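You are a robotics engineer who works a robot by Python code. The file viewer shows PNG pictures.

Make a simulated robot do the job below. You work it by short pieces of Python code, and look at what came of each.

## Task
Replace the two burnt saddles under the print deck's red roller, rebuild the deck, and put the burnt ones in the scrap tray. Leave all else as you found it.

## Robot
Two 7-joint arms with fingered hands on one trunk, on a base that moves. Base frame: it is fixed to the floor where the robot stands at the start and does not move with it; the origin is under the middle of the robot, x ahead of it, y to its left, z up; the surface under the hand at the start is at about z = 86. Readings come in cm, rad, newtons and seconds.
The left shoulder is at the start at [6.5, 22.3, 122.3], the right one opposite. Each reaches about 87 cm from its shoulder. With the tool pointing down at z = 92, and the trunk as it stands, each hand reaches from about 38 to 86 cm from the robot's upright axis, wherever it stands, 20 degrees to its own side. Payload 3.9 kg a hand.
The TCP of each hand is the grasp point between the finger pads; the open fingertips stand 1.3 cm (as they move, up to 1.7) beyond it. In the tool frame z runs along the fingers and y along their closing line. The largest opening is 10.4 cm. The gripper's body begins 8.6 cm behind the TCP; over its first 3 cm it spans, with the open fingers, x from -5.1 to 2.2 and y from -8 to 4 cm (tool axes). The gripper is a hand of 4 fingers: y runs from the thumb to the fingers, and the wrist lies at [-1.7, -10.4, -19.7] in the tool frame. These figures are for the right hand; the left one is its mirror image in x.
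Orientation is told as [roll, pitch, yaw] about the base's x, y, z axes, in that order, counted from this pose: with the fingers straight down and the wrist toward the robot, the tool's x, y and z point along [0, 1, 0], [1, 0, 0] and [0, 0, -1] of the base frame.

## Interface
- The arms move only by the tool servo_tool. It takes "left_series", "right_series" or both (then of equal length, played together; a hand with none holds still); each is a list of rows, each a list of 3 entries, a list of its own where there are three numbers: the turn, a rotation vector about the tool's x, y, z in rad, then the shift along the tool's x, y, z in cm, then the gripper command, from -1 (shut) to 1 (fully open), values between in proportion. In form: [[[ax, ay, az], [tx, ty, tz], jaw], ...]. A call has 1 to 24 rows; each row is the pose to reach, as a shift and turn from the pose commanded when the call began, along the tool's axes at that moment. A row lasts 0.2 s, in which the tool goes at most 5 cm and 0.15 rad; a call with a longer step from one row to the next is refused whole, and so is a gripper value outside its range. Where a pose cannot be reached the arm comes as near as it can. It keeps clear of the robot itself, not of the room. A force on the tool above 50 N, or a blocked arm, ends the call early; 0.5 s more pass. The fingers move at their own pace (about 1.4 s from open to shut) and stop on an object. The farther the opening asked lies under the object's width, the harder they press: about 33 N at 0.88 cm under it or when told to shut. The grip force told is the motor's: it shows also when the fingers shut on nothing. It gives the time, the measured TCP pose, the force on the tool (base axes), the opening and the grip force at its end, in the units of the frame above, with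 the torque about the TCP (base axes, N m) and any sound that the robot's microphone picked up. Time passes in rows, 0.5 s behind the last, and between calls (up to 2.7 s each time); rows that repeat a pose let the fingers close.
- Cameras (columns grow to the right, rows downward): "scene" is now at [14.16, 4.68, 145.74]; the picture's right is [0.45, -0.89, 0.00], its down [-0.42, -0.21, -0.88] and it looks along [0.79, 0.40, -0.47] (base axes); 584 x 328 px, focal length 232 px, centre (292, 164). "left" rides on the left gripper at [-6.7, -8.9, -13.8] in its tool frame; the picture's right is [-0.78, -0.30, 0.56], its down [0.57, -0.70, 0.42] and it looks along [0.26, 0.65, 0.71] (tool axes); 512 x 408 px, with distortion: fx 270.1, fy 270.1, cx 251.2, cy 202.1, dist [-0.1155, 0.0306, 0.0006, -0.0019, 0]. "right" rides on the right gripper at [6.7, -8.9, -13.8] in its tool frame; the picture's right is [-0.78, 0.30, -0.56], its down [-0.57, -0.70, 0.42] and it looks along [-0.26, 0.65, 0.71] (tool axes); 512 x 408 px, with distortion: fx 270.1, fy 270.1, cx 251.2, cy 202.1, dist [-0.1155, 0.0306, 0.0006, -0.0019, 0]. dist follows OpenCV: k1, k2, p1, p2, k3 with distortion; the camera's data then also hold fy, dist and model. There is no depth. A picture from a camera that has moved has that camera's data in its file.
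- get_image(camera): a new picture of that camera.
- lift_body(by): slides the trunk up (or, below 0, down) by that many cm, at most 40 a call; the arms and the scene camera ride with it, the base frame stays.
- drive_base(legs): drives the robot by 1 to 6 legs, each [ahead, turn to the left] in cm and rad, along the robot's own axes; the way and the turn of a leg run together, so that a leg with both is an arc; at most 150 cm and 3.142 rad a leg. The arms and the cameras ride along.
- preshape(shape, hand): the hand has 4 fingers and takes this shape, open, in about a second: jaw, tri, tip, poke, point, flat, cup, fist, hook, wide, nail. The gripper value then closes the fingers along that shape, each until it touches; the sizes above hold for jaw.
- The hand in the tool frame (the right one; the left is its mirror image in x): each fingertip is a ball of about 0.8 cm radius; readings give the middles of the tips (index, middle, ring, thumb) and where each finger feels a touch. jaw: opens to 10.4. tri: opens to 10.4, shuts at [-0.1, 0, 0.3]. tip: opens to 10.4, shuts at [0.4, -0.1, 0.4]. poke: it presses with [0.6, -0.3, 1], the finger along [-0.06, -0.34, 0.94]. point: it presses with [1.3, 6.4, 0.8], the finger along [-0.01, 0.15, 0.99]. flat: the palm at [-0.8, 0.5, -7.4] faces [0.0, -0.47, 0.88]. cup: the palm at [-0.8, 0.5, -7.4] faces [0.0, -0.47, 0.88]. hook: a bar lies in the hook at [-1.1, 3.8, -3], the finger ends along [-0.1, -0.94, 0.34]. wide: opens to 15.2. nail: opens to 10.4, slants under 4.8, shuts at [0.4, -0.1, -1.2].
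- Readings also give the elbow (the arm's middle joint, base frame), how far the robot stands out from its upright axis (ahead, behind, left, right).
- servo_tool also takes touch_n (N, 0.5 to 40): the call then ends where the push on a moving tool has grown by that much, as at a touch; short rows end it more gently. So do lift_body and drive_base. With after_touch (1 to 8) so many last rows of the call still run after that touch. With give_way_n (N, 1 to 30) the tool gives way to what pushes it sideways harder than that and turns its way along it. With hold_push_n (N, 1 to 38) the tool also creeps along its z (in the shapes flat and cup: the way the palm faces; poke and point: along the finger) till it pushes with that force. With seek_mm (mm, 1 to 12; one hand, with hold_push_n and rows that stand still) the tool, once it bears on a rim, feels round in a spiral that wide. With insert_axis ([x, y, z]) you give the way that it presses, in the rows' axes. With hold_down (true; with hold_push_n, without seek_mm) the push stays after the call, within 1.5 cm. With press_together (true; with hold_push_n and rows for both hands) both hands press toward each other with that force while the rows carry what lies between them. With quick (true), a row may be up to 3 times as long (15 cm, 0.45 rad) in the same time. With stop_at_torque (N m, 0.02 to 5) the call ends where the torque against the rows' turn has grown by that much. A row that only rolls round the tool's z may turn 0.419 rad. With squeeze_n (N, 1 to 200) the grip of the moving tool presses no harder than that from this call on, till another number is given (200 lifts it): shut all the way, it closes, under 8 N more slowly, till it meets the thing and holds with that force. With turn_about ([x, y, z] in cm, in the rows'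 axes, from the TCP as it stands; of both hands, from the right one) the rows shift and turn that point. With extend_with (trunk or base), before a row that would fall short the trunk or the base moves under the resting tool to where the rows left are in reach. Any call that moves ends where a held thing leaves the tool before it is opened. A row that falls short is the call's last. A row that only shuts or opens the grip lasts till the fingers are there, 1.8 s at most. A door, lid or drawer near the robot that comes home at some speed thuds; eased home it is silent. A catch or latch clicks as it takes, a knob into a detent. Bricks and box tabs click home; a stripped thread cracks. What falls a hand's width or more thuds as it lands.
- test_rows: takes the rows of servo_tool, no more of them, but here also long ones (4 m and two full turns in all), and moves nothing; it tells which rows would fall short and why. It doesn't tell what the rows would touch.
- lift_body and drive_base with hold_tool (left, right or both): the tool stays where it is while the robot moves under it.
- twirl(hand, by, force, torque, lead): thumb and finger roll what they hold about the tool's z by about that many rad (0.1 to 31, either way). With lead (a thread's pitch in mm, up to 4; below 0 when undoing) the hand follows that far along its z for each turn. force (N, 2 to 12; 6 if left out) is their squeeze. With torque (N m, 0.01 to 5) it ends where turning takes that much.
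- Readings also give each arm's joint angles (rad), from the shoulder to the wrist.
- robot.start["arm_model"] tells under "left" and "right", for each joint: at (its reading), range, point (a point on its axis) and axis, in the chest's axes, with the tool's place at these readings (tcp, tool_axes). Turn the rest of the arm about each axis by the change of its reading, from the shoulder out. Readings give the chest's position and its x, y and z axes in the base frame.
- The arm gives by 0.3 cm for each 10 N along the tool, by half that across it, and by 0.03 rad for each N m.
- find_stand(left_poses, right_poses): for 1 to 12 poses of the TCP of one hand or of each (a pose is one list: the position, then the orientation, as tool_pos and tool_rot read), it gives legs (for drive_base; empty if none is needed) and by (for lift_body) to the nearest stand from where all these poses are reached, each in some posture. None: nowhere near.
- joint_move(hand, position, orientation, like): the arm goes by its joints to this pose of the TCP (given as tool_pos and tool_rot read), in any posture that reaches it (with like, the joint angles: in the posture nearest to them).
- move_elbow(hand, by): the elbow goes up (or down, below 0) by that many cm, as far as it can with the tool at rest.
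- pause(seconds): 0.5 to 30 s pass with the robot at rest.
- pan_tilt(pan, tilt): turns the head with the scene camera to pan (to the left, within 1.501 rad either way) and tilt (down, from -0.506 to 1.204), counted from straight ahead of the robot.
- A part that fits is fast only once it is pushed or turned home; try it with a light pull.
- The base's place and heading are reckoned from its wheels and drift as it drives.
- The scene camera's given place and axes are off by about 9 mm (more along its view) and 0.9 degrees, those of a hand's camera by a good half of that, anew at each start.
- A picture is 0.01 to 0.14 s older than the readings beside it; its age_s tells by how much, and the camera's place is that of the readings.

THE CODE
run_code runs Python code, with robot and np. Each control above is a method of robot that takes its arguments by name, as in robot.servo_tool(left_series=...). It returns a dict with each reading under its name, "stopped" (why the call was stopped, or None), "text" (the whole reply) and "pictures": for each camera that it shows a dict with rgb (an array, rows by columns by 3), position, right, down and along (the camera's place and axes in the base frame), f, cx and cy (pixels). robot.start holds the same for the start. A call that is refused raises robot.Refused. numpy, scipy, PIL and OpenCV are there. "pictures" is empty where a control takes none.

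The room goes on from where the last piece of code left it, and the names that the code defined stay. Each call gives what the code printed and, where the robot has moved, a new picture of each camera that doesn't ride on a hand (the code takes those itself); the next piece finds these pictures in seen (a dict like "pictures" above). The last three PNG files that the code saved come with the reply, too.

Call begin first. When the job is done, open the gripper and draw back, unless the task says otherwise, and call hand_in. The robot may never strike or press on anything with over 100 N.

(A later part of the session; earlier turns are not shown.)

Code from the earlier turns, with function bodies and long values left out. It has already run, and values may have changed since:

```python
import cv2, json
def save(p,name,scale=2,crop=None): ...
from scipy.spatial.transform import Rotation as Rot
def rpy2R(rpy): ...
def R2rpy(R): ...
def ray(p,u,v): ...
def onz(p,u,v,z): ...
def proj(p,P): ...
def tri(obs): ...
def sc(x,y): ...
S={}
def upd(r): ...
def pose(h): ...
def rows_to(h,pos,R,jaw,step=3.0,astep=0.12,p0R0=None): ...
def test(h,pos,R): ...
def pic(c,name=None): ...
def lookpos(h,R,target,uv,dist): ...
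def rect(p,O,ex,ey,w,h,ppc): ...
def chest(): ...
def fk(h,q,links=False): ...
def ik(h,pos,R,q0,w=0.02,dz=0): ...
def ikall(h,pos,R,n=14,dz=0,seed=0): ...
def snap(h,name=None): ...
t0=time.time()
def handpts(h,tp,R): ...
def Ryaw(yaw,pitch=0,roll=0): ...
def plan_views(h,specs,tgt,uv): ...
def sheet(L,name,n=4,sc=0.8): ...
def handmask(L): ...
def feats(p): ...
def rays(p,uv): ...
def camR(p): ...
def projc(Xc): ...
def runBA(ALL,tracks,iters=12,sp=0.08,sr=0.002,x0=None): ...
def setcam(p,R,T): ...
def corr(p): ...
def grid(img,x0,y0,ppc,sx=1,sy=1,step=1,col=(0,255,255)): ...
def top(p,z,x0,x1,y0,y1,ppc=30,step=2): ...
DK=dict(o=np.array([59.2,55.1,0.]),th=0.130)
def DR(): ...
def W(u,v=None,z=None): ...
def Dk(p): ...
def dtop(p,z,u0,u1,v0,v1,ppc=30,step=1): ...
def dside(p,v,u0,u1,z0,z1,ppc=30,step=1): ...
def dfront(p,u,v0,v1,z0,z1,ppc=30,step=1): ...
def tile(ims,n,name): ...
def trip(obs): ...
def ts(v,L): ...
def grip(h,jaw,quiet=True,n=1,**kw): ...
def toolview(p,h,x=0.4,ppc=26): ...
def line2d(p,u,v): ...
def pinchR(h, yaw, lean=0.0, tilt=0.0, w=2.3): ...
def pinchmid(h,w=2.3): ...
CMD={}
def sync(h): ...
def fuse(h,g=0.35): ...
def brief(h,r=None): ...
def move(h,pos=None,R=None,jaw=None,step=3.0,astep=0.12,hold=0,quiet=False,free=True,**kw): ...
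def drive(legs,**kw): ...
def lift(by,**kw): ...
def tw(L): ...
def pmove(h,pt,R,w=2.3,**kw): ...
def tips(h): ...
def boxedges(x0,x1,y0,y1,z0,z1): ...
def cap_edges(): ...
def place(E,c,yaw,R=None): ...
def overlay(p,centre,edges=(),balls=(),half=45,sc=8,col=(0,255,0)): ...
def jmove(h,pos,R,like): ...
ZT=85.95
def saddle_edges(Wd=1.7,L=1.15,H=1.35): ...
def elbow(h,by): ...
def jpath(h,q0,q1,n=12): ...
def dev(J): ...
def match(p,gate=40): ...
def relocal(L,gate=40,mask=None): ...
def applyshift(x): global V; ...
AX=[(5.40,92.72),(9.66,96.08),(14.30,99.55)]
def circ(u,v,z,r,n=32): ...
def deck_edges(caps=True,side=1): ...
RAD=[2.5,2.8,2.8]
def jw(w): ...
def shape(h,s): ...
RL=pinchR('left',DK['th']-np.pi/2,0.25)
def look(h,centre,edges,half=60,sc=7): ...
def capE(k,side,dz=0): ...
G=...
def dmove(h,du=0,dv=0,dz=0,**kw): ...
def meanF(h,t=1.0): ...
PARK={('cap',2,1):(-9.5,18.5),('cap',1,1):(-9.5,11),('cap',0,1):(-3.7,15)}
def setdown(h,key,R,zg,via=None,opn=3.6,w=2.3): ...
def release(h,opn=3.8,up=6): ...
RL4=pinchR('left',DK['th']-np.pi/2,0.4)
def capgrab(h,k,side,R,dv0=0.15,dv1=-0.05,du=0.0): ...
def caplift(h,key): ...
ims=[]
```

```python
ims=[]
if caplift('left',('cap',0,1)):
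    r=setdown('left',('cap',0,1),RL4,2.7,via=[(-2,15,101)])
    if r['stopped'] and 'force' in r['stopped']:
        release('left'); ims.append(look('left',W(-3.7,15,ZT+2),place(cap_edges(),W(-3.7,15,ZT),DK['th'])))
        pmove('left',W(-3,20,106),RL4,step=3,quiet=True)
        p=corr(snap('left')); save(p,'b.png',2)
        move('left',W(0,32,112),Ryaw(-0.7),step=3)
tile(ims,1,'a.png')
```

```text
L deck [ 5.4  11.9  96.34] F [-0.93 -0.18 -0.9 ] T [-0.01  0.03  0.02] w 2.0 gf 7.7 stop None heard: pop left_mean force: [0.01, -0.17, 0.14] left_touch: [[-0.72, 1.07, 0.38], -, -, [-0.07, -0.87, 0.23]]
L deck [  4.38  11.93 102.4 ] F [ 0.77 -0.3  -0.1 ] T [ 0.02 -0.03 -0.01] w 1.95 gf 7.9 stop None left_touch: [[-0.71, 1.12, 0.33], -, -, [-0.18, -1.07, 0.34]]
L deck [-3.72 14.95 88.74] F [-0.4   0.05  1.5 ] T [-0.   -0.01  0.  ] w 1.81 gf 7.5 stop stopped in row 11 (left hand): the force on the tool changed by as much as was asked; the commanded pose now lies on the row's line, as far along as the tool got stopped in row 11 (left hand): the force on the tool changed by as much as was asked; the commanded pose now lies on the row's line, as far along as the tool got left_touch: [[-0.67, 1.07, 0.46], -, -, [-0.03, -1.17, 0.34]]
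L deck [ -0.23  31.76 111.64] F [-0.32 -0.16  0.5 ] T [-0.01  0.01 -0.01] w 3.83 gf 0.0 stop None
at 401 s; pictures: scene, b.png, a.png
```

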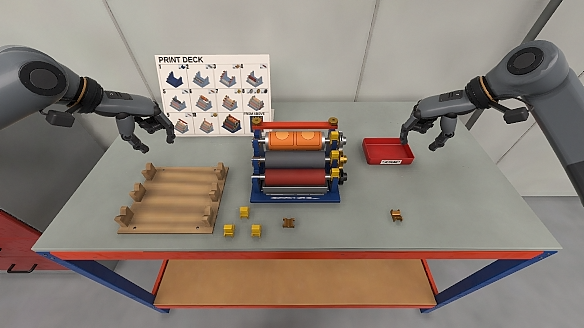

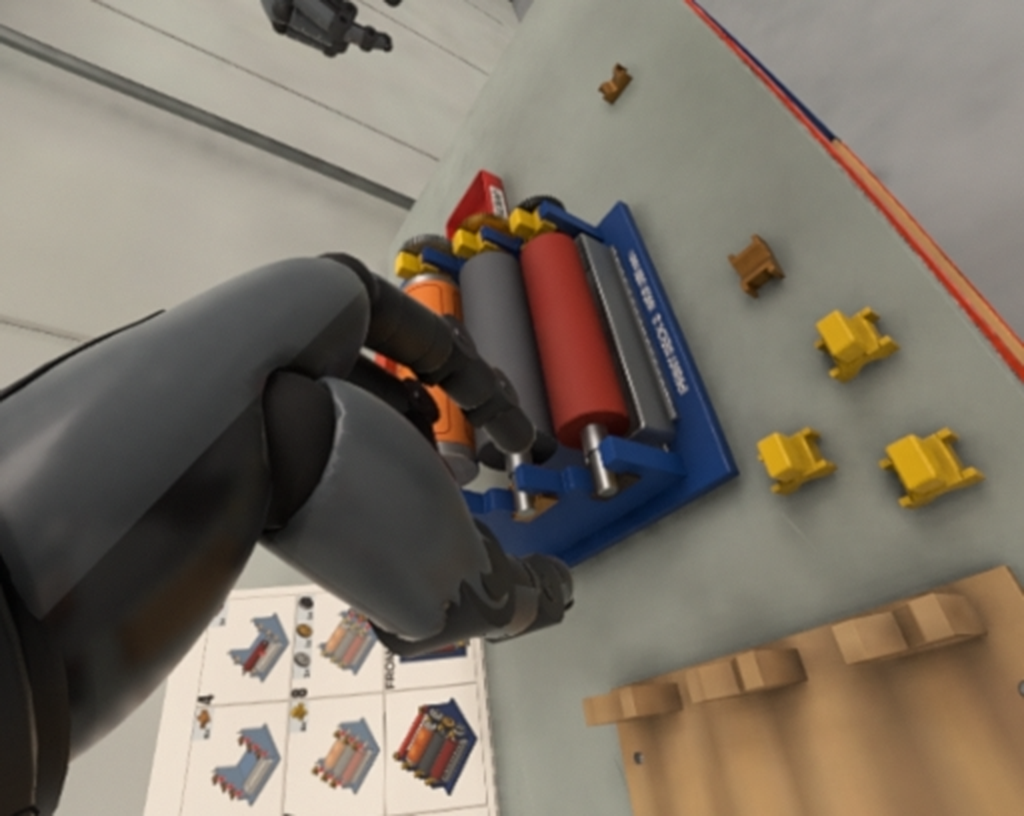

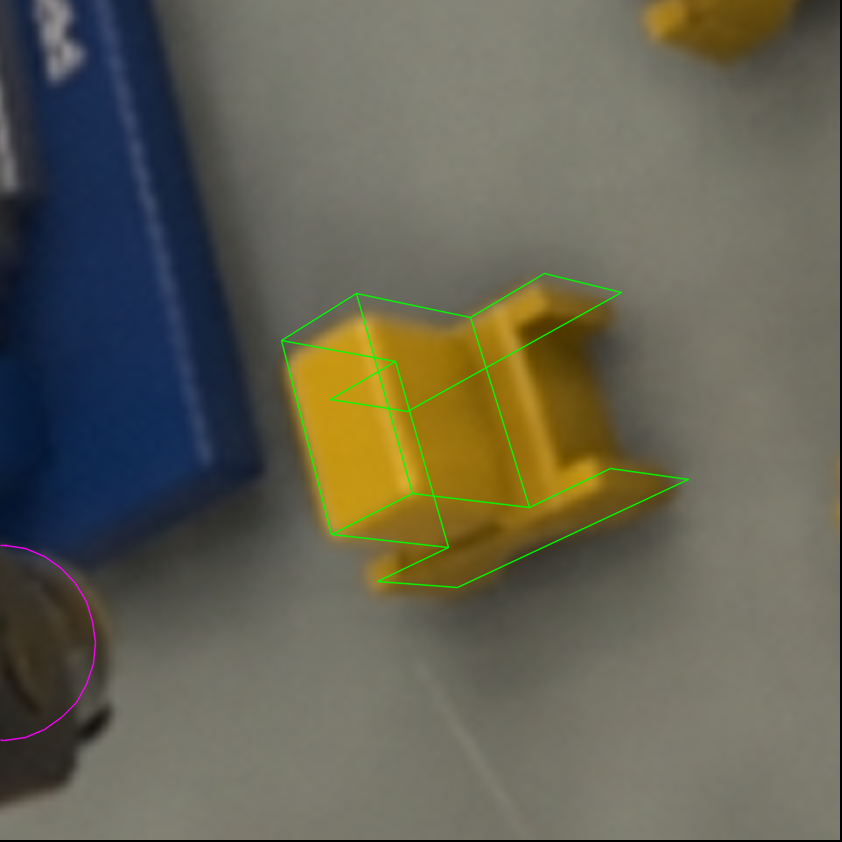

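```python
def boxdist(Pn,b):
    lo=np.array(b[0::2]);hi=np.array(b[1::2]); return np.linalg.norm(np.maximum(np.maximum(lo-Pn,Pn-hi),0),axis=1)
def fingerpts(yc):
    I=np.array([[0.8,yc,0.38,0.68],[0.9,yc+0.78,-1.1,0.78],[1.05,yc+1.55,-3.4,0.9],[1.2,3.1,-8,1.0]])
    T=np.array([[-0.05,-yc,0.3,0.68],[0,-yc-0.75,-1.6,0.85],[0,-yc-1.6,-4.7,1.1],[0,-2.5,-9,1.5]])
    f=lambda A: np.vstack([A[i]+(A[i+1]-A[i])*np.linspace(0,1,12)[:,None] for i in range(3)])
    return f(I),f(T)
for lean in (0.6,0.8,1.0):
  for tilt in (0,-0.15,-0.25):
    R=DR().T@pinchR('right',DK['th'],lean*-1,tilt,w=0.8); out=[]
    for v0 in (-11.3,-11.6,-11.9):
        I,T=fingerpts(1.25); o=np.array([0,v0,2.75])-R@pinchmid('right',0.8)
        Iw=o+I[:,:3]@R.T; Tw=o+T[:,:3]@R.T
        out.append((boxdist(Iw,[2.17,5,-12.75,-11.25,-5,5.0])-I[:,3]).min())
    print(lean,tilt,R[:,2],np.array(out),'tips',Iw[0],Tw[0])
```

```text
0.6 0 [ 0.   -0.56 -0.83] [-0.24 -0.48 -0.69] tips [  1.31 -11.95   2.74] [ -1.33 -11.9    2.8 ]
0.6 -0.15 [ 0.12 -0.56 -0.82] [-0.13 -0.35 -0.5 ] tips [  1.3  -11.95   2.93] [ -1.32 -11.9    2.6 ]
0.6 -0.25 [ 0.2  -0.56 -0.8 ] [-0.03 -0.21 -0.32] tips [  1.27 -11.95   3.06] [ -1.3  -11.9    2.47]
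0.8 0 [-0.   -0.72 -0.7 ] [-0.13 -0.34 -0.54] tips [  1.31 -11.95   2.75] [ -1.33 -11.89   2.8 ]
0.8 -0.15 [ 0.1  -0.72 -0.69] [-0.04 -0.22 -0.4 ] tips [  1.29 -11.95   2.94] [ -1.32 -11.89   2.6 ]
0.8 -0.25 [ 0.17 -0.72 -0.68] [ 0.04 -0.12 -0.28] tips [  1.27 -11.95   3.07] [ -1.3  -11.89   2.47]
1.0 0 [ 0.   -0.84 -0.54] [-0.06 -0.24 -0.42] tips [  1.31 -11.95   2.76] [ -1.33 -11.88   2.8 ]
1.0 -0.15 [ 0.08 -0.84 -0.53] [ 0.   -0.16 -0.32] tips [  1.29 -11.95   2.95] [ -1.32 -11.88   2.6 ]
1.0 -0.25 [ 0.13 -0.84 -0.52] [ 0.07 -0.08 -0.22] tips [  1.27 -11.95   3.08] [ -1.3  -11.88   2.47]
at 401 s; pictures: none, as the robot has not moved
```

```python
for yaw in (0.2,0.3,0.4):
  for lean in (0.3,0.5,0.7):
    R=DR().T@pinchR('right',DK['th']+yaw,-lean,-0.08,w=1.0); out=[]
    for vi in (-10.8,-10.95,-11.1):
        row=[]
        for op in (0,0.25):
            I,T=fingerpts(1.2/np.cos(yaw)*0.95+op); I0,_=fingerpts(1.2/np.cos(yaw)*0.95)
            o=np.array([1.17,vi,2.8])-R@I0[0,:3]
            Iw=o+I[:,:3]@R.T; Tw=o+T[:,:3]@R.T
            row.append((boxdist(Iw,[2.17,5,-12.75,-11.25,-5,5.0])-I[:,3]).min())
            if op==0: t0=Tw[0]
        out.append(row)
    print(yaw,lean,np.array(out).ravel(),'thumb',t0)
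```

```text
0.2 0.3 [ 0.19  0.05  0.06 -0.08 -0.07 -0.21] thumb [ -1.24 -11.66   2.71]
0.2 0.5 [ 0.36  0.17  0.25  0.06  0.15 -0.04] thumb [ -1.25 -11.64   2.72]
0.2 0.7 [0.41 0.2  0.33 0.12 0.24 0.04] thumb [ -1.25 -11.62   2.73]
0.3 0.3 [ 0.25  0.11  0.13 -0.01  0.   -0.13] thumb [ -1.23 -11.9    2.7 ]
0.3 0.5 [0.39 0.2  0.29 0.1  0.2  0.01] thumb [ -1.24 -11.88   2.71]
0.3 0.7 [0.42 0.21 0.35 0.14 0.28 0.07] thumb [ -1.25 -11.86   2.71]
0.4 0.3 [ 0.31  0.17  0.19  0.05  0.07 -0.06] thumb [ -1.23 -12.15   2.68]
0.4 0.5 [0.41 0.22 0.33 0.14 0.25 0.06] thumb [ -1.24 -12.13   2.69]
0.4 0.7 [0.42 0.22 0.36 0.15 0.31 0.1 ] thumb [ -1.24 -12.11   2.69]
at 401 s; pictures: none, as the robot has not moved
```

```python
RR=pinchR('right',DK['th']+0.17,-0.62,-0.06,w=1.0)
print(S['right_joint angles'],S['chest position'])
for nm,pt,dy in [('c2',(14.3,-11.4,102.3),0),('c0',(5.4,-11.4,95.5),0),('p',(-9.5,-16,88.7),0),('p',(-4,-22,88.7),0),('p',(4,-26,88.7),0),('p',(-9.5,-16,88.7),0.8),('p',(-9.5,-16,88.7),1.57)]:
    o=ikall('right',W(*pt),Rot.from_euler('z',dy).as_matrix()@RR,n=12); print(nm,pt,dy)
    for x in o[:3]: print('    ',x[0],round(float(x[1]),2),Dk(x[2]))
```

```text
[0.435, 1.047, -0.04, 1.484, -1.562, 1.527, 2.225] [7.25, 49.36, 128.32]
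c2 (14.3, -11.4, 102.3) 0
     [ 1.8   0.56 -1.97  1.35 -2.19  1.31 -1.78] 0.6 [-15.07 -23.15 137.26]
     [ 0.63  0.1  -0.59  1.39 -0.56 -1.54  0.6 ] 0.47 [-25.65 -20.04 106.21]
     [ 1.16  0.64 -1.4   1.58  0.3  -1.65  1.25] 0.36 [-17.25 -30.28 121.04]
c0 (5.4, -11.4, 95.5) 0
     [ 1.77  0.51 -2.06  1.6  -2.25  1.42 -1.47] 0.5 [-14.7  -22.3  135.84]
     [ 0.3   0.1  -0.68  1.6  -0.75 -1.53  0.66] 0.48 [-34.12 -21.39 101.32]
     [ 1.56  0.65 -2.07  1.88  0.63 -1.58  1.85] 0.43 [-15.12 -27.97 130.91]
p (-9.5, -16, 88.7) 0
     [-0.26  0.2  -0.75  1.92 -1.03 -1.37  0.75] 0.59 [-50.91 -24.88 100.04]
     [ 1.67  0.45 -2.21  1.96 -2.35  1.61 -1.03] 0.36 [-14.22 -21.62 132.19]
     [-0.2   0.33 -0.59  2.23  2.34  1.48 -2.66] 0.29 [-48.89 -28.83 100.53]
p (-4, -22, 88.7) 0
     [-0.15  0.28 -0.6   1.88 -0.85 -1.29  0.7 ] 0.63 [-47.5  -27.58 100.08]
     [ 0.05  0.62 -0.85  1.93 -0.61 -1.5   0.96] 0.51 [-41.56 -35.91 103.58]
     [ 0.96  1.01 -1.84  2.07  0.03 -1.69  1.72] 0.32 [-24.31 -40.77 120.41]
p (4, -26, 88.7) 0
     [ 0.06  0.34 -0.51  1.69 -0.67 -1.22  0.69] 0.75 [-40.72 -29.39 100.82]
     [ 0.21  0.63 -0.77  1.74 -0.46 -1.36  0.93] 0.65 [-36.91 -36.12 104.78]
     [ 0.93  1.03 -1.68  1.86  0.05 -1.46  1.58] 0.54 [-24.89 -41.31 120.38]
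p (-9.5, -16, 88.7) 0.8
     [-0.34  0.79 -0.71  2.18 -0.64 -0.69  0.53] 0.33 [-52.59 -40.12 107.52]
     [-0.03  1.11 -1.03  2.19 -0.7  -0.84  0.96] 0.32 [-44.19 -45.88 113.17]
     [-0.66 -0.03 -0.07  2.19 -2.65  0.6   1.89] 0.21 [-60.9  -18.78 103.58]
p (-9.5, -16, 88.7) 1.57
     [-0.3   0.95 -0.35  1.92 -1.34  0.52  1.2 ] 0.6 [-50.09 -43.91 110.93]
     [-0.21  1.13 -0.54  1.94 -1.07  0.34  1.04] 0.57 [-47.36 -46.66 114.65]
     [-0.12  1.26 -0.73  1.99 -0.71  0.2   0.76] 0.52 [-45.23 -48.03 117.4 ]
at 401 s; pictures: none, as the robot has not moved
```

```python
PARK.update({('cap',2,-1):(5,-33),('cap',1,-1):(5,-26),('cap',0,-1):(-6,-19)})
move('right',W(4,-26,116),step=3,quiet=True)
jmove('right',W(10,-20,116),RR,[0.8,0.4,-0.8,1.6,-0.2,-1.6,0.9])
u,z=AX[2]
pmove('right',W(u-0.1,-11.5,z+8),RR,w=1.0,step=2,jaw=jw(1.7),quiet=True)
pmove('right',W(u-0.1,-11.5,z+5),RR,w=1.0,step=1,hold=2); print(Dk(tips('right')),S['right_joint angles'])
tile([look('right',W(u,-12,z+3.5),capE(2,-1),half=70,sc=7)],1,'a.png')
```

```text
R deck [ 10.16 -19.71 115.48] F [-0.29 -0.67 -0.1 ] T [ 0.03 -0.   -0.01] w 4.66 gf 0.1 stop None
[0.948, 0.85, -0.899, 1.953, 0.218, -1.848, 0.866] [42.83, 14.89, 120.15]
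R deck [ 14.13 -11.65 104.66] F [-0.36 -0.46  0.6 ] T [-0.01  0.    0.03] w 1.49 gf 0.0 stop None right_mean force: [-0.03, -0.24, 0.1]
[[ 15.76 -11.58 104.7 ]
 [ 12.88 -10.09 109.47]
 [ 11.93 -11.2  111.01]
 [ 12.28 -11.86 104.48]] [0.976, 0.55, -1.105, 1.576, 0.086, -1.721, 1.011]
at 411 s; pictures: scene, a.png
```

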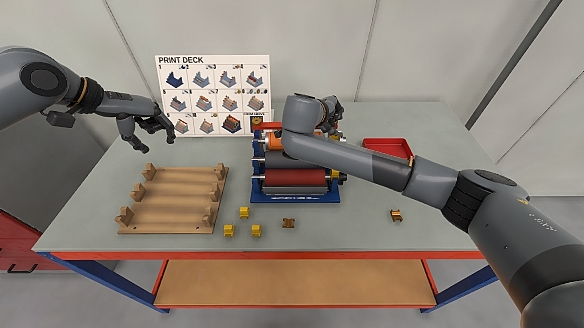

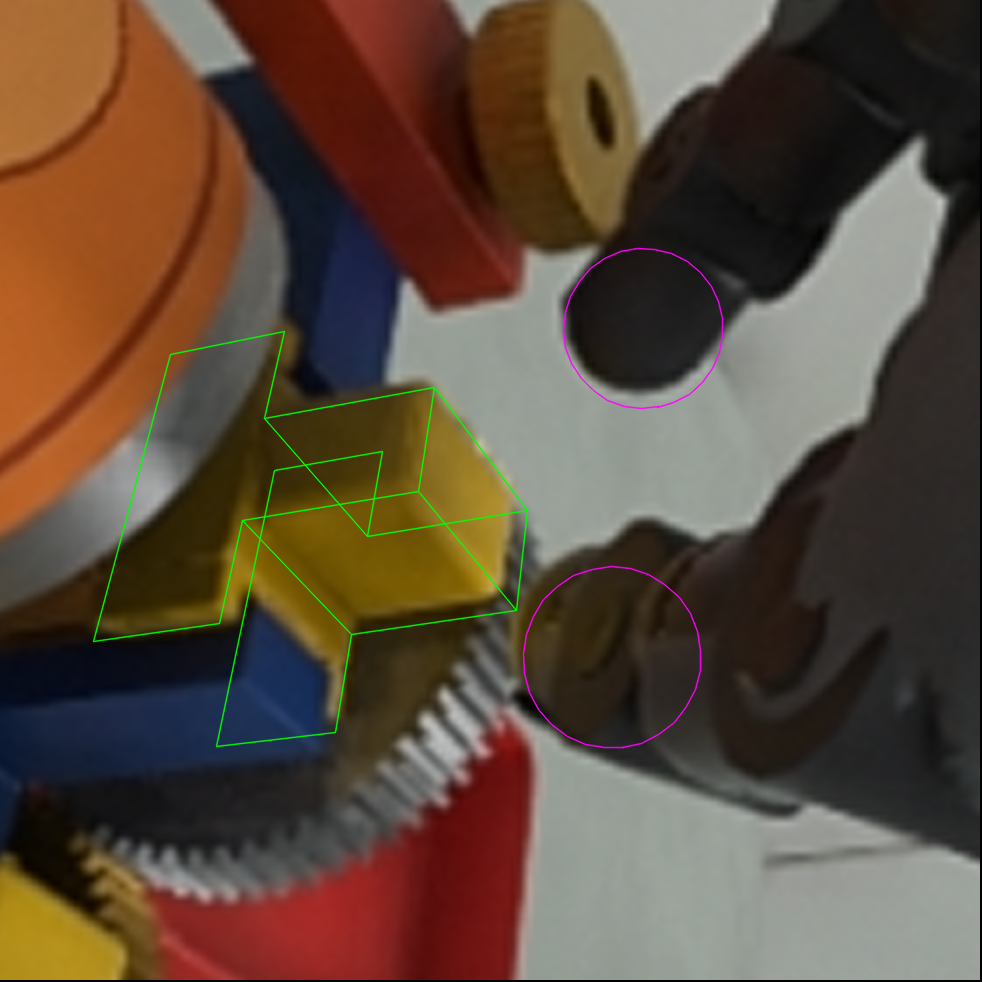

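```python
pmove('right',W(u+0.1,-11.55,z+4.2),RR,w=1.0,step=0.5,quiet=True)
r=pmove('right',W(u+0.1,-11.55,z+2.7),RR,w=1.0,step=0.3,touch_n=3,hold=2); print(Dk(tips('right'))[[0,3]])
ims=[look('right',W(u,-12,z+2.5),capE(2,-1))]
if not r['stopped']:
    grip('right',-1,squeeze_n=10,n=5); brief('right'); print(Dk(tips('right'))[[0,3]])
    ims.append(look('right',W(u,-12,z+2.5),capE(2,-1)))
    G[('cap',2,-1)]=(CMD['right'][0].copy(),CMD['right'][1].copy())
    r=dmove('right',dz=1.0,step=0.2,touch_n=8,hold=3,free=False)
    ims.append(look('right',W(u,-12,z+3.5),capE(2,-1,1.0)))
tile(ims,2,'a.png')
```

```text
R deck [ 14.3  -11.35 102.36] F [-0.45 -0.35  1.8 ] T [ 0.01 -0.   -0.01] w 1.5 gf 0.1 stop None right_mean force: [0.02, 0.47, 1.29] right_touch: [-, -, -, [0.22, -2.06, 1.29]]
[[ 15.93 -11.26 102.4 ]
 [ 12.59 -11.52 102.26]]
R deck [ 14.41 -11.5  102.14] F [ 1.46 -0.39  1.4 ] T [ 0.02 -0.03 -0.06] w 0.77 gf 10.5 stop None right_mean force: [0.66, 0.76, 1.65] right_touch: [[0.71, 0.69, 0.41], -, -, [0.08, -0.72, 0.43]]
[[ 15.65 -11.34 102.15]
 [ 13.05 -11.79 102.2 ]]
R deck [ 14.36 -11.48 103.18] F [ 0.56  0.43 -1.4 ] T [-0.02 -0.01 -0.05] w 0.76 gf 9.9 stop None heard: pop right_mean force: [0.62, 0.89, -0.74] right_touch: [[0.71, 0.57, 0.4], -, -, [0.12, -0.67, 0.4]]
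at 419 s; pictures: scene, a.png
```

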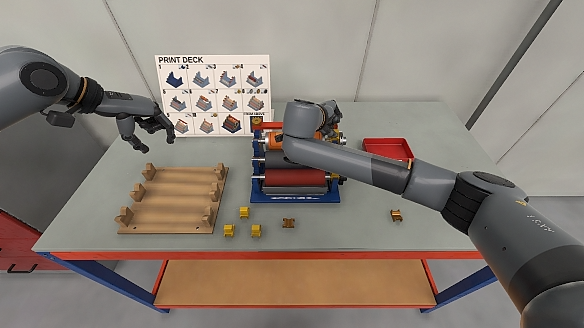

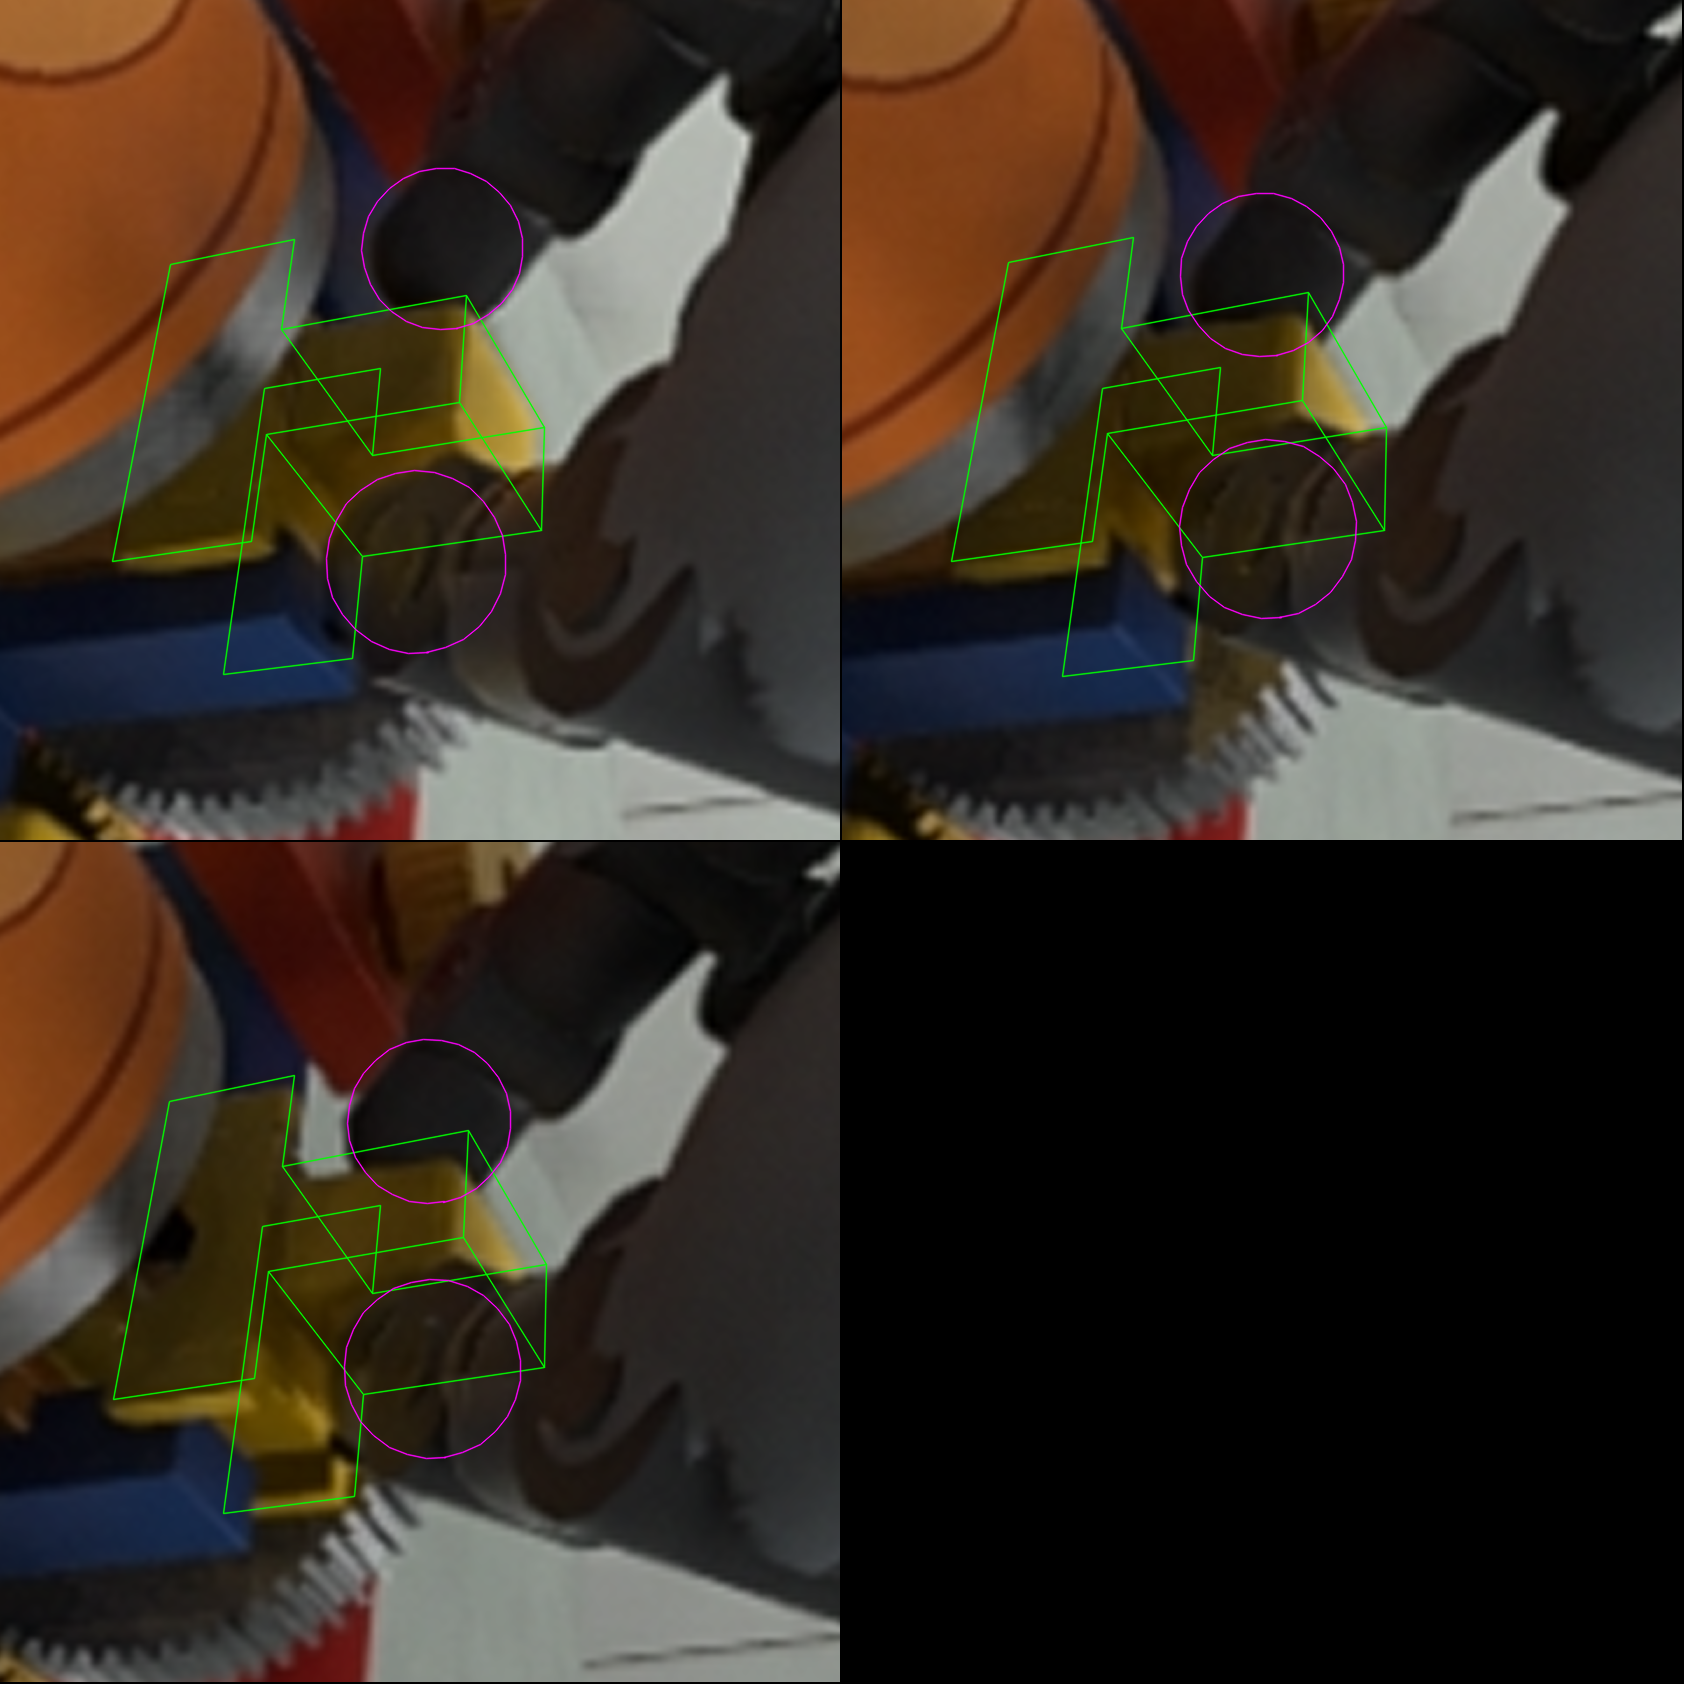

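```python
r=dmove('right',dz=2.0,step=0.4,touch_n=5,hold=3)
ims=[look('right',W(u,-12,z+5.5),capE(2,-1,3.0))]
if not r['stopped']:
    dmove('right',dz=4,step=1,quiet=True)
    r=setdown('right',('cap',2,-1),RR,2.7,via=[(10,-30,109)],w=1.0)
    ims.append(look('right',W(5,-33.5,ZT+2),place(cap_edges(),W(5,-33.5,ZT),DK['th'])))
tile(ims,2,'a.png')
```

```text
R deck [ 14.27 -11.56 105.26] F [ 1.05 -0.44 -0.1 ] T [0.02 0.01 0.01] w 0.76 gf 10.1 stop None right_mean force: [0.13, -0.24, -0.09] right_touch: [[0.61, 0.63, 0.39], -, -, [0.13, -0.72, 0.3]]
R deck [  5.14 -32.89  88.6 ] F [ 0.89 -0.11  0.9 ] T [ 0.03 -0.01  0.03] w 0.84 gf 10.3 stop stopped in row 10 (right hand): the force on the tool changed by as much as was asked; the commanded pose now lies on the row's line, as far along as the tool got stopped in row 10 (right hand): the force on the tool changed by as much as was asked; the commanded pose now lies on the row's line, as far along as the tool got right_touch: [[0.61, 0.55, 0.41], -, -, [0.13, -0.71, 0.33]]
at 431 s; pictures: scene, a.png
```

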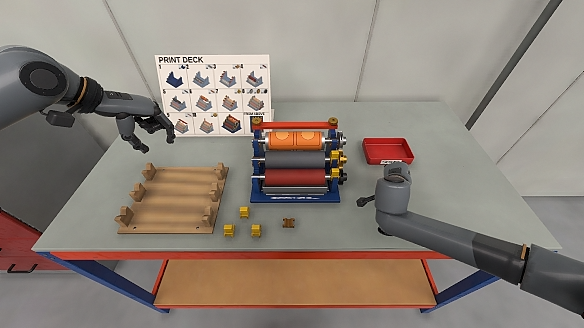

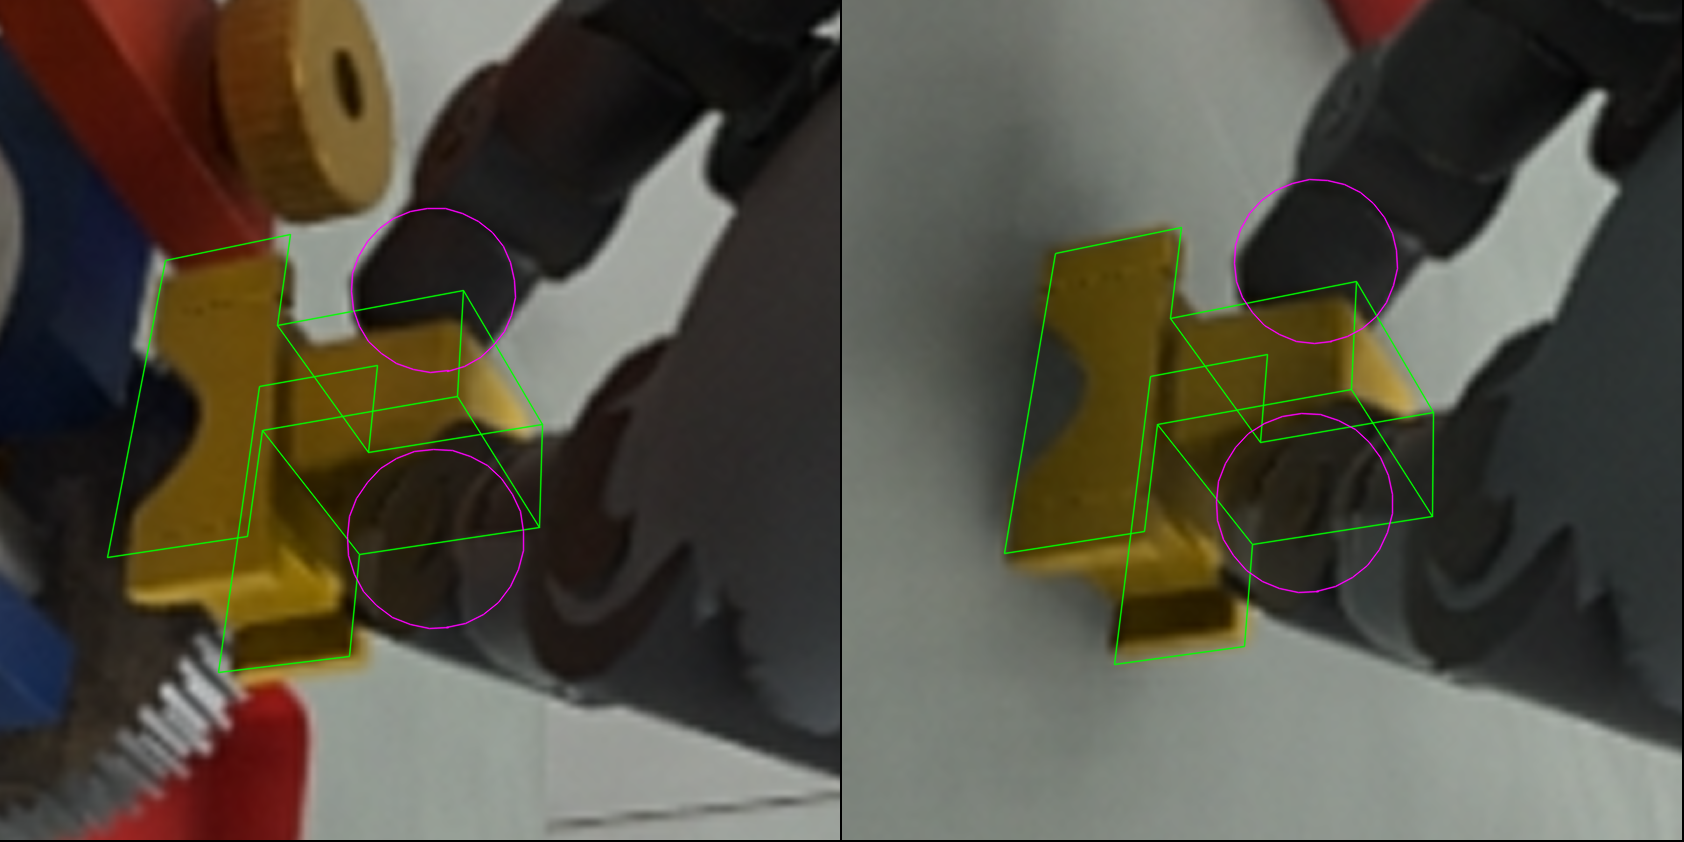

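```python
release('right',opn=2.6)
ims=[look('right',W(5,-33.5,ZT+2),place(cap_edges(),W(5,-33.5,ZT),DK['th']))]
pmove('right',W(4,-42,110),RR,step=3,w=1.0)
shape('left','tri')
RO=Ryaw(DK['th'],-0.28)
def rmid(R): return R@np.array([0,0,0.35])
def rmove(pt,R,**kw): return move('left',W(*pt)-rmid(R),R,**kw)
print(test('left',W(14,-1.5,110),RO)[:200])
rmove((8,10,114),RO,step=3,jaw=jw(5.2),quiet=True)
rmove((13.95,-1.5,108),RO,step=2,quiet=True)
rmove((13.95,-1.5,104.5),RO,step=1,hold=2); print(Dk(tips('left')),S['left_joint angles'])
def rolE(k,dz=0,vs=(-9,-1.5,9)):
    u,z=AX[k]; E=[]
    for v in vs: E+=circ(u,v,z+dz,RAD[k])
    return E
barE=lambda: place(boxedges(17.95,20.35,-13.4,13.4,101.2,102.4),W(0,0,0),DK['th'])
p=corr(snap('left')); ims.append(overlay(p,W(14,-1.5,102),rolE(2)+barE(),tips('left')[[0,1,3]],half=120,sc=4))
tile(ims,2,'a.png')
```

```text
R deck [  4.03 -41.81 110.05] F [-0.1   0.01 -0.4 ] T [-0.   -0.03  0.01] w 2.75 gf 0.1 stop None
every row is in reach
left fingertips at the last pose, as now bent (base frame): [[79.3, 54.6, 111.4], [79.0, 56.9, 111.2], [70.9, 57.8, 114.9], [67.8, 54.3, 108.2]]
L deck [ 13.94  -2.13 104.5 ] F [0.34 0.26 0.1 ] T [-0.02 -0.01  0.01] w 5.16 gf 0.1 stop None left_mean force: [0.06, -0.04, -0.1]
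[[ 17.26  -2.62 105.4 ]
 [ 17.26  -0.57 105.38]
 [ 11.69   1.3  109.83]
 [ 10.64  -1.64 103.51]] [1.002, 0.482, -1.117, 1.637, 0.209, -1.332, 1.335]
at 446 s; pictures: scene, a.png
```

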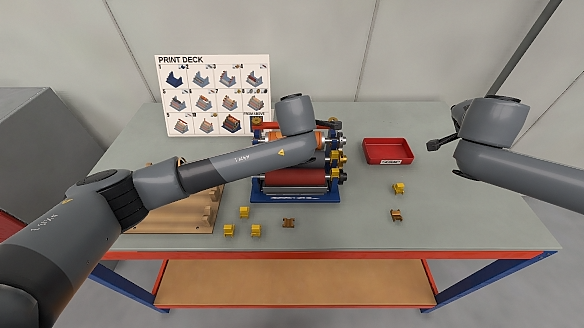

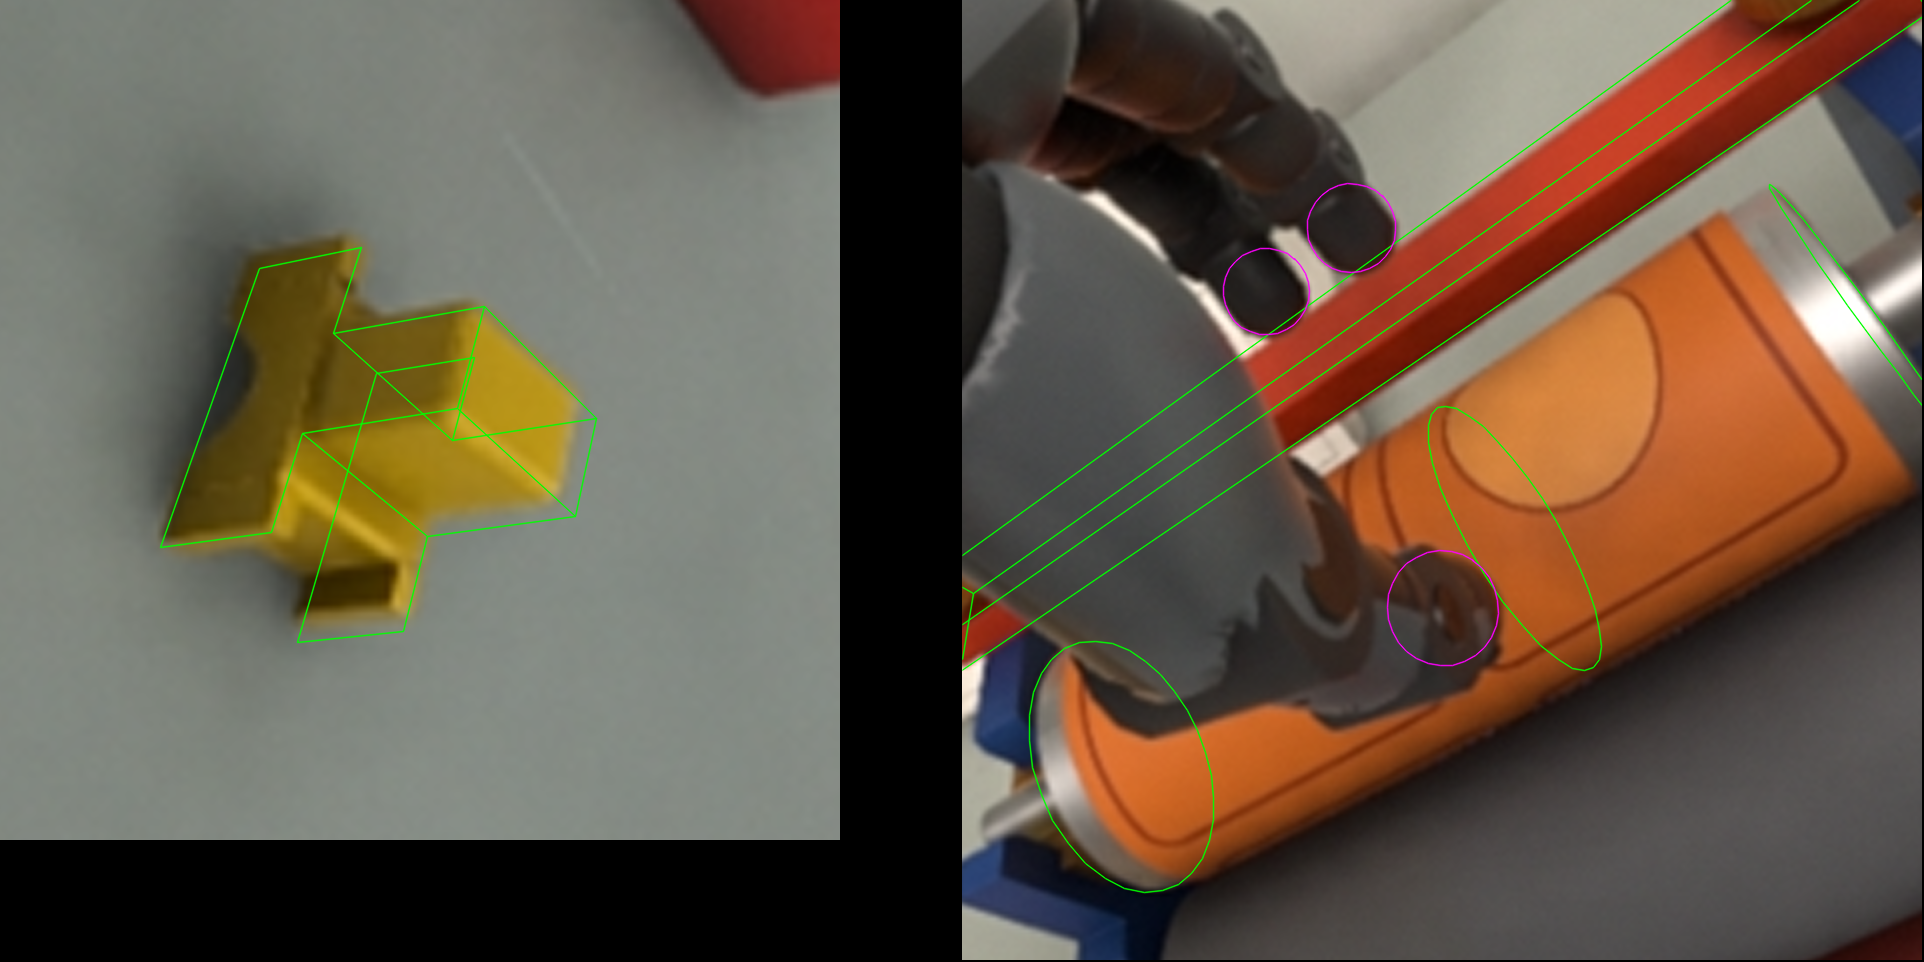

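```python
def touches(h):
    t=S.get(h+'_touch'); 
    ln=[l for l in S['text'].split('\n') if l.startswith(h+'_touch')]
    if not ln: return None
    L=json.loads(ln[0].split(':',1)[1].replace('-,','null,').replace('-]','null]')); p,R=pose(h)
    return [None if x is None else Dk(p+R@np.array(x)).round(2).tolist() for x in L]
rmove((13.87,-1.5,102.6),RO,step=0.5,touch_n=3)
r=rmove((13.87,-1.5,100.2),RO,step=0.12,touch_n=3,free=False); print(Dk(tips('left')),touches('left'))
p=corr(snap('left')); tile([overlay(p,W(14,-1.5,101),rolE(2)+barE(),tips('left')[[0,1,3]],half=120,sc=4)],1,'a.png')
```

```text
L deck [ 13.82  -2.03 102.39] F [ 0.27  0.57 -0.2 ] T [-0.01 -0.01 -0.03] w 5.16 gf 0.0 stop None
L deck [ 13.82  -2.01 101.14] F [ 0.38 -0.15  0.7 ] T [ 0.03 -0.04  0.02] w 5.17 gf 0.1 stop stopped in row 16 (left hand): the force on the tool changed by as much as was asked; the commanded pose now lies on the row's line, as far along as the tool got stopped in row 16 (left hand): the force on the tool changed by as much as was asked; the commanded pose now lies on the row's line, as far along as the tool got left_touch: [[-0.99, 2.72, 0.71], [1.06, 3.9, 0.5], -, -]
[[ 17.14  -2.5  102.04]
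 [ 17.14  -0.45 102.04]
 [ 11.55   1.39 106.47]
 [ 10.52  -1.53 100.14]] [[16.54, -2.56, 101.55], [17.61, -0.51, 102.09], None, None]
at 451 s; pictures: scene, a.png
```

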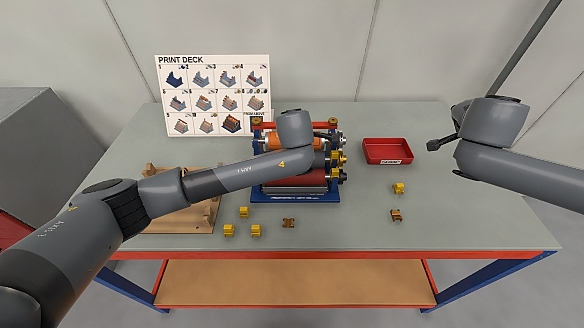

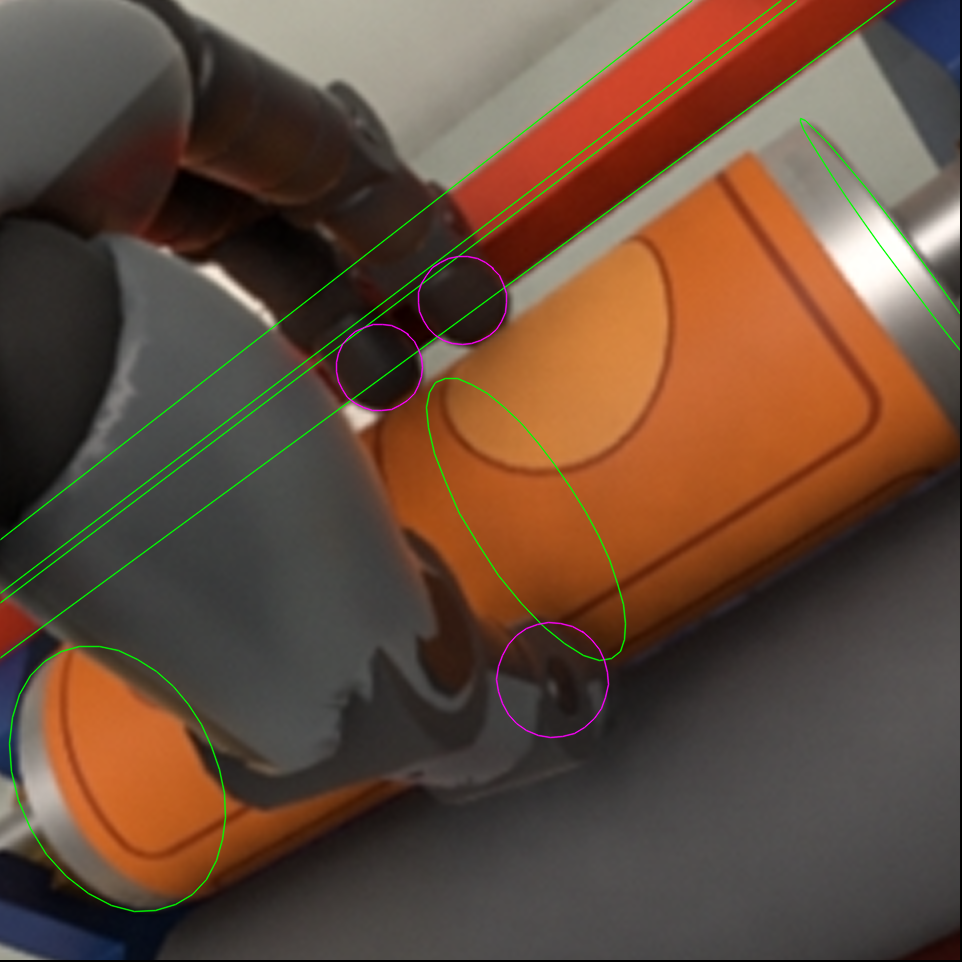

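```python
def turn_at(h,pt,Rw,**kw):
    p,R=CMD[h]; pt=np.array(pt); return move(h,pt+Rw@(p-pt),Rw@R,**kw)
axv=DR()[:,1]
ft=tips('left')[[0,1]].mean(0)
r=turn_at('left',ft+[0,0,0],Rot.from_rotvec(-0.07*axv).as_matrix(),astep=0.012,touch_n=2.5,free=False); print(Dk(tips('left'))[[0,1,3]],touches('left'))
r=dmove('left',dz=-0.3,step=0.08,touch_n=3,free=False,hold=2); print(Dk(tips('left'))[[0,1,3]],touches('left'),meanF('left'))
```

```text
L deck [ 13.79  -1.84 100.99] F [-0.3   0.04  0.8 ] T [0.06 0.   0.01] w 5.18 gf 0.0 stop None left_touch: [[-1.03, 2.68, 0.66], [1.06, 3.62, 0.55], -, -]
[[ 17.04  -2.32 102.11]
 [ 17.01  -0.32 102.13]
 [ 10.55  -1.37  99.78]] [[16.41, -2.42, 101.61], [17.26, -0.33, 102.03], None, None]
L deck [ 13.76  -1.87 100.98] F [ 0.66 -0.39  1.2 ] T [-0.01 -0.04  0.  ] w 5.23 gf 0.1 stop stopped in row 5 (left hand): the force on the tool changed by as much as was asked; the commanded pose now lies on the row's line, as far along as the tool got stopped in row 5 (left hand): the force on the tool changed by as much as was asked; the commanded pose now lies on the row's line, as far along as the tool got left_touch: [[-1.08, 2.74, 0.61], [1.13, 3.62, 0.44], -, [-0.4, -3.94, 1.32]]
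[[ 17.02  -2.35 102.1 ]
 [ 16.98  -0.35 102.12]
 [ 10.5   -1.44  99.8 ]] [[16.43, -2.5, 101.67], [17.2, -0.29, 102.13], None, [10.4, -1.83, 98.71]] [0.63 0.36 1.78]
at 455 s; pictures: scene
```

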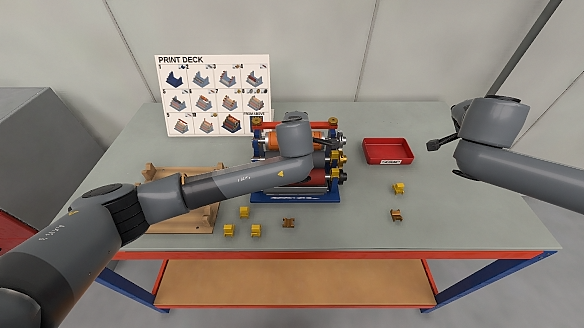

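```python
def meanFT(h,n=4):
    Fs=[];Ts=[]
    for i in range(n):
        r=upd(robot.pause(seconds=0.6)); Fs.append(r[h+'_mean force']); Ts.append(r[h+'_wrist_torque'])
    return (np.mean(Fs,0)@DR()).round(2),(np.mean(Ts,0)@DR()*100).round(1)
grip('left',-1,squeeze_n=25,n=6); brief('left'); print(Dk(tips('left'))[[0,1,3]],touches('left'))
G[('rol',2)]=(CMD['left'][0].copy(),CMD['left'][1].copy())
pa=corr(snap('left'))
r=dmove('left',dz=0.6,step=0.1,touch_n=18,free=False,hold=2); print(Dk(tips('left'))[[0,1,3]],touches('left'),meanFT('left')); brief('left')
pb=corr(snap('left'))
tile([overlay(p,W(14,-1.5,101),rolE(2,dz),half=150,sc=3) for p,dz in ((pa,0),(pb,0.5))],2,'a.png')
```

```text
L deck [ 13.77  -1.88 101.04] F [1.46 0.42 3.1 ] T [ 0.   -0.05 -0.04] w 4.73 gf 5.1 stop None left_mean force: [0.28, 0.27, 2.19] left_touch: [[-1.01, 2.66, 0.72], [1.13, 2.72, 0.69], -, [0.07, -2.64, 0.66]]
[[ 16.82  -2.43 102.05]
 [ 16.75  -0.33 102.12]
 [ 10.78  -1.41 100.  ]] [[16.4, -2.45, 101.6], [16.45, -0.31, 101.64], None, [11.4, -1.36, 99.83]]
L deck [ 13.82  -1.98 101.46] F [-0.78  0.2   0.1 ] T [ 0.01  0.01 -0.02] w 4.26 gf 4.4 stop None left_mean force: [-1.43, -0.49, -0.12] left_touch: [[-0.87, 2.33, 0.71], [1.08, 2.34, 0.7], -, [0.02, -2.4, 0.65]]
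[[ 16.61  -2.52 102.37]
 [ 16.56  -0.47 102.37]
 [ 11.01  -1.53 100.44]] [[16.13, -2.4, 101.91], [16.14, -0.45, 101.92], None, [11.67, -1.51, 100.35]] (array([-1.47,  0.02,  0.3 ]), array([ 1.3,  0.1, -0. ]))
L deck [ 13.81  -1.98 101.46] F [-1.12  0.75  0.8 ] T [0.02 0.01 0.01] w 4.26 gf 4.9 stop None left_mean force: [-1.49, -0.22, 0.88] left_touch: [[-0.93, 2.31, 0.77], [1.09, 2.26, 0.72], -, [-0.04, -2.41, 0.68]]
at 463 s; pictures: scene, a.png
```

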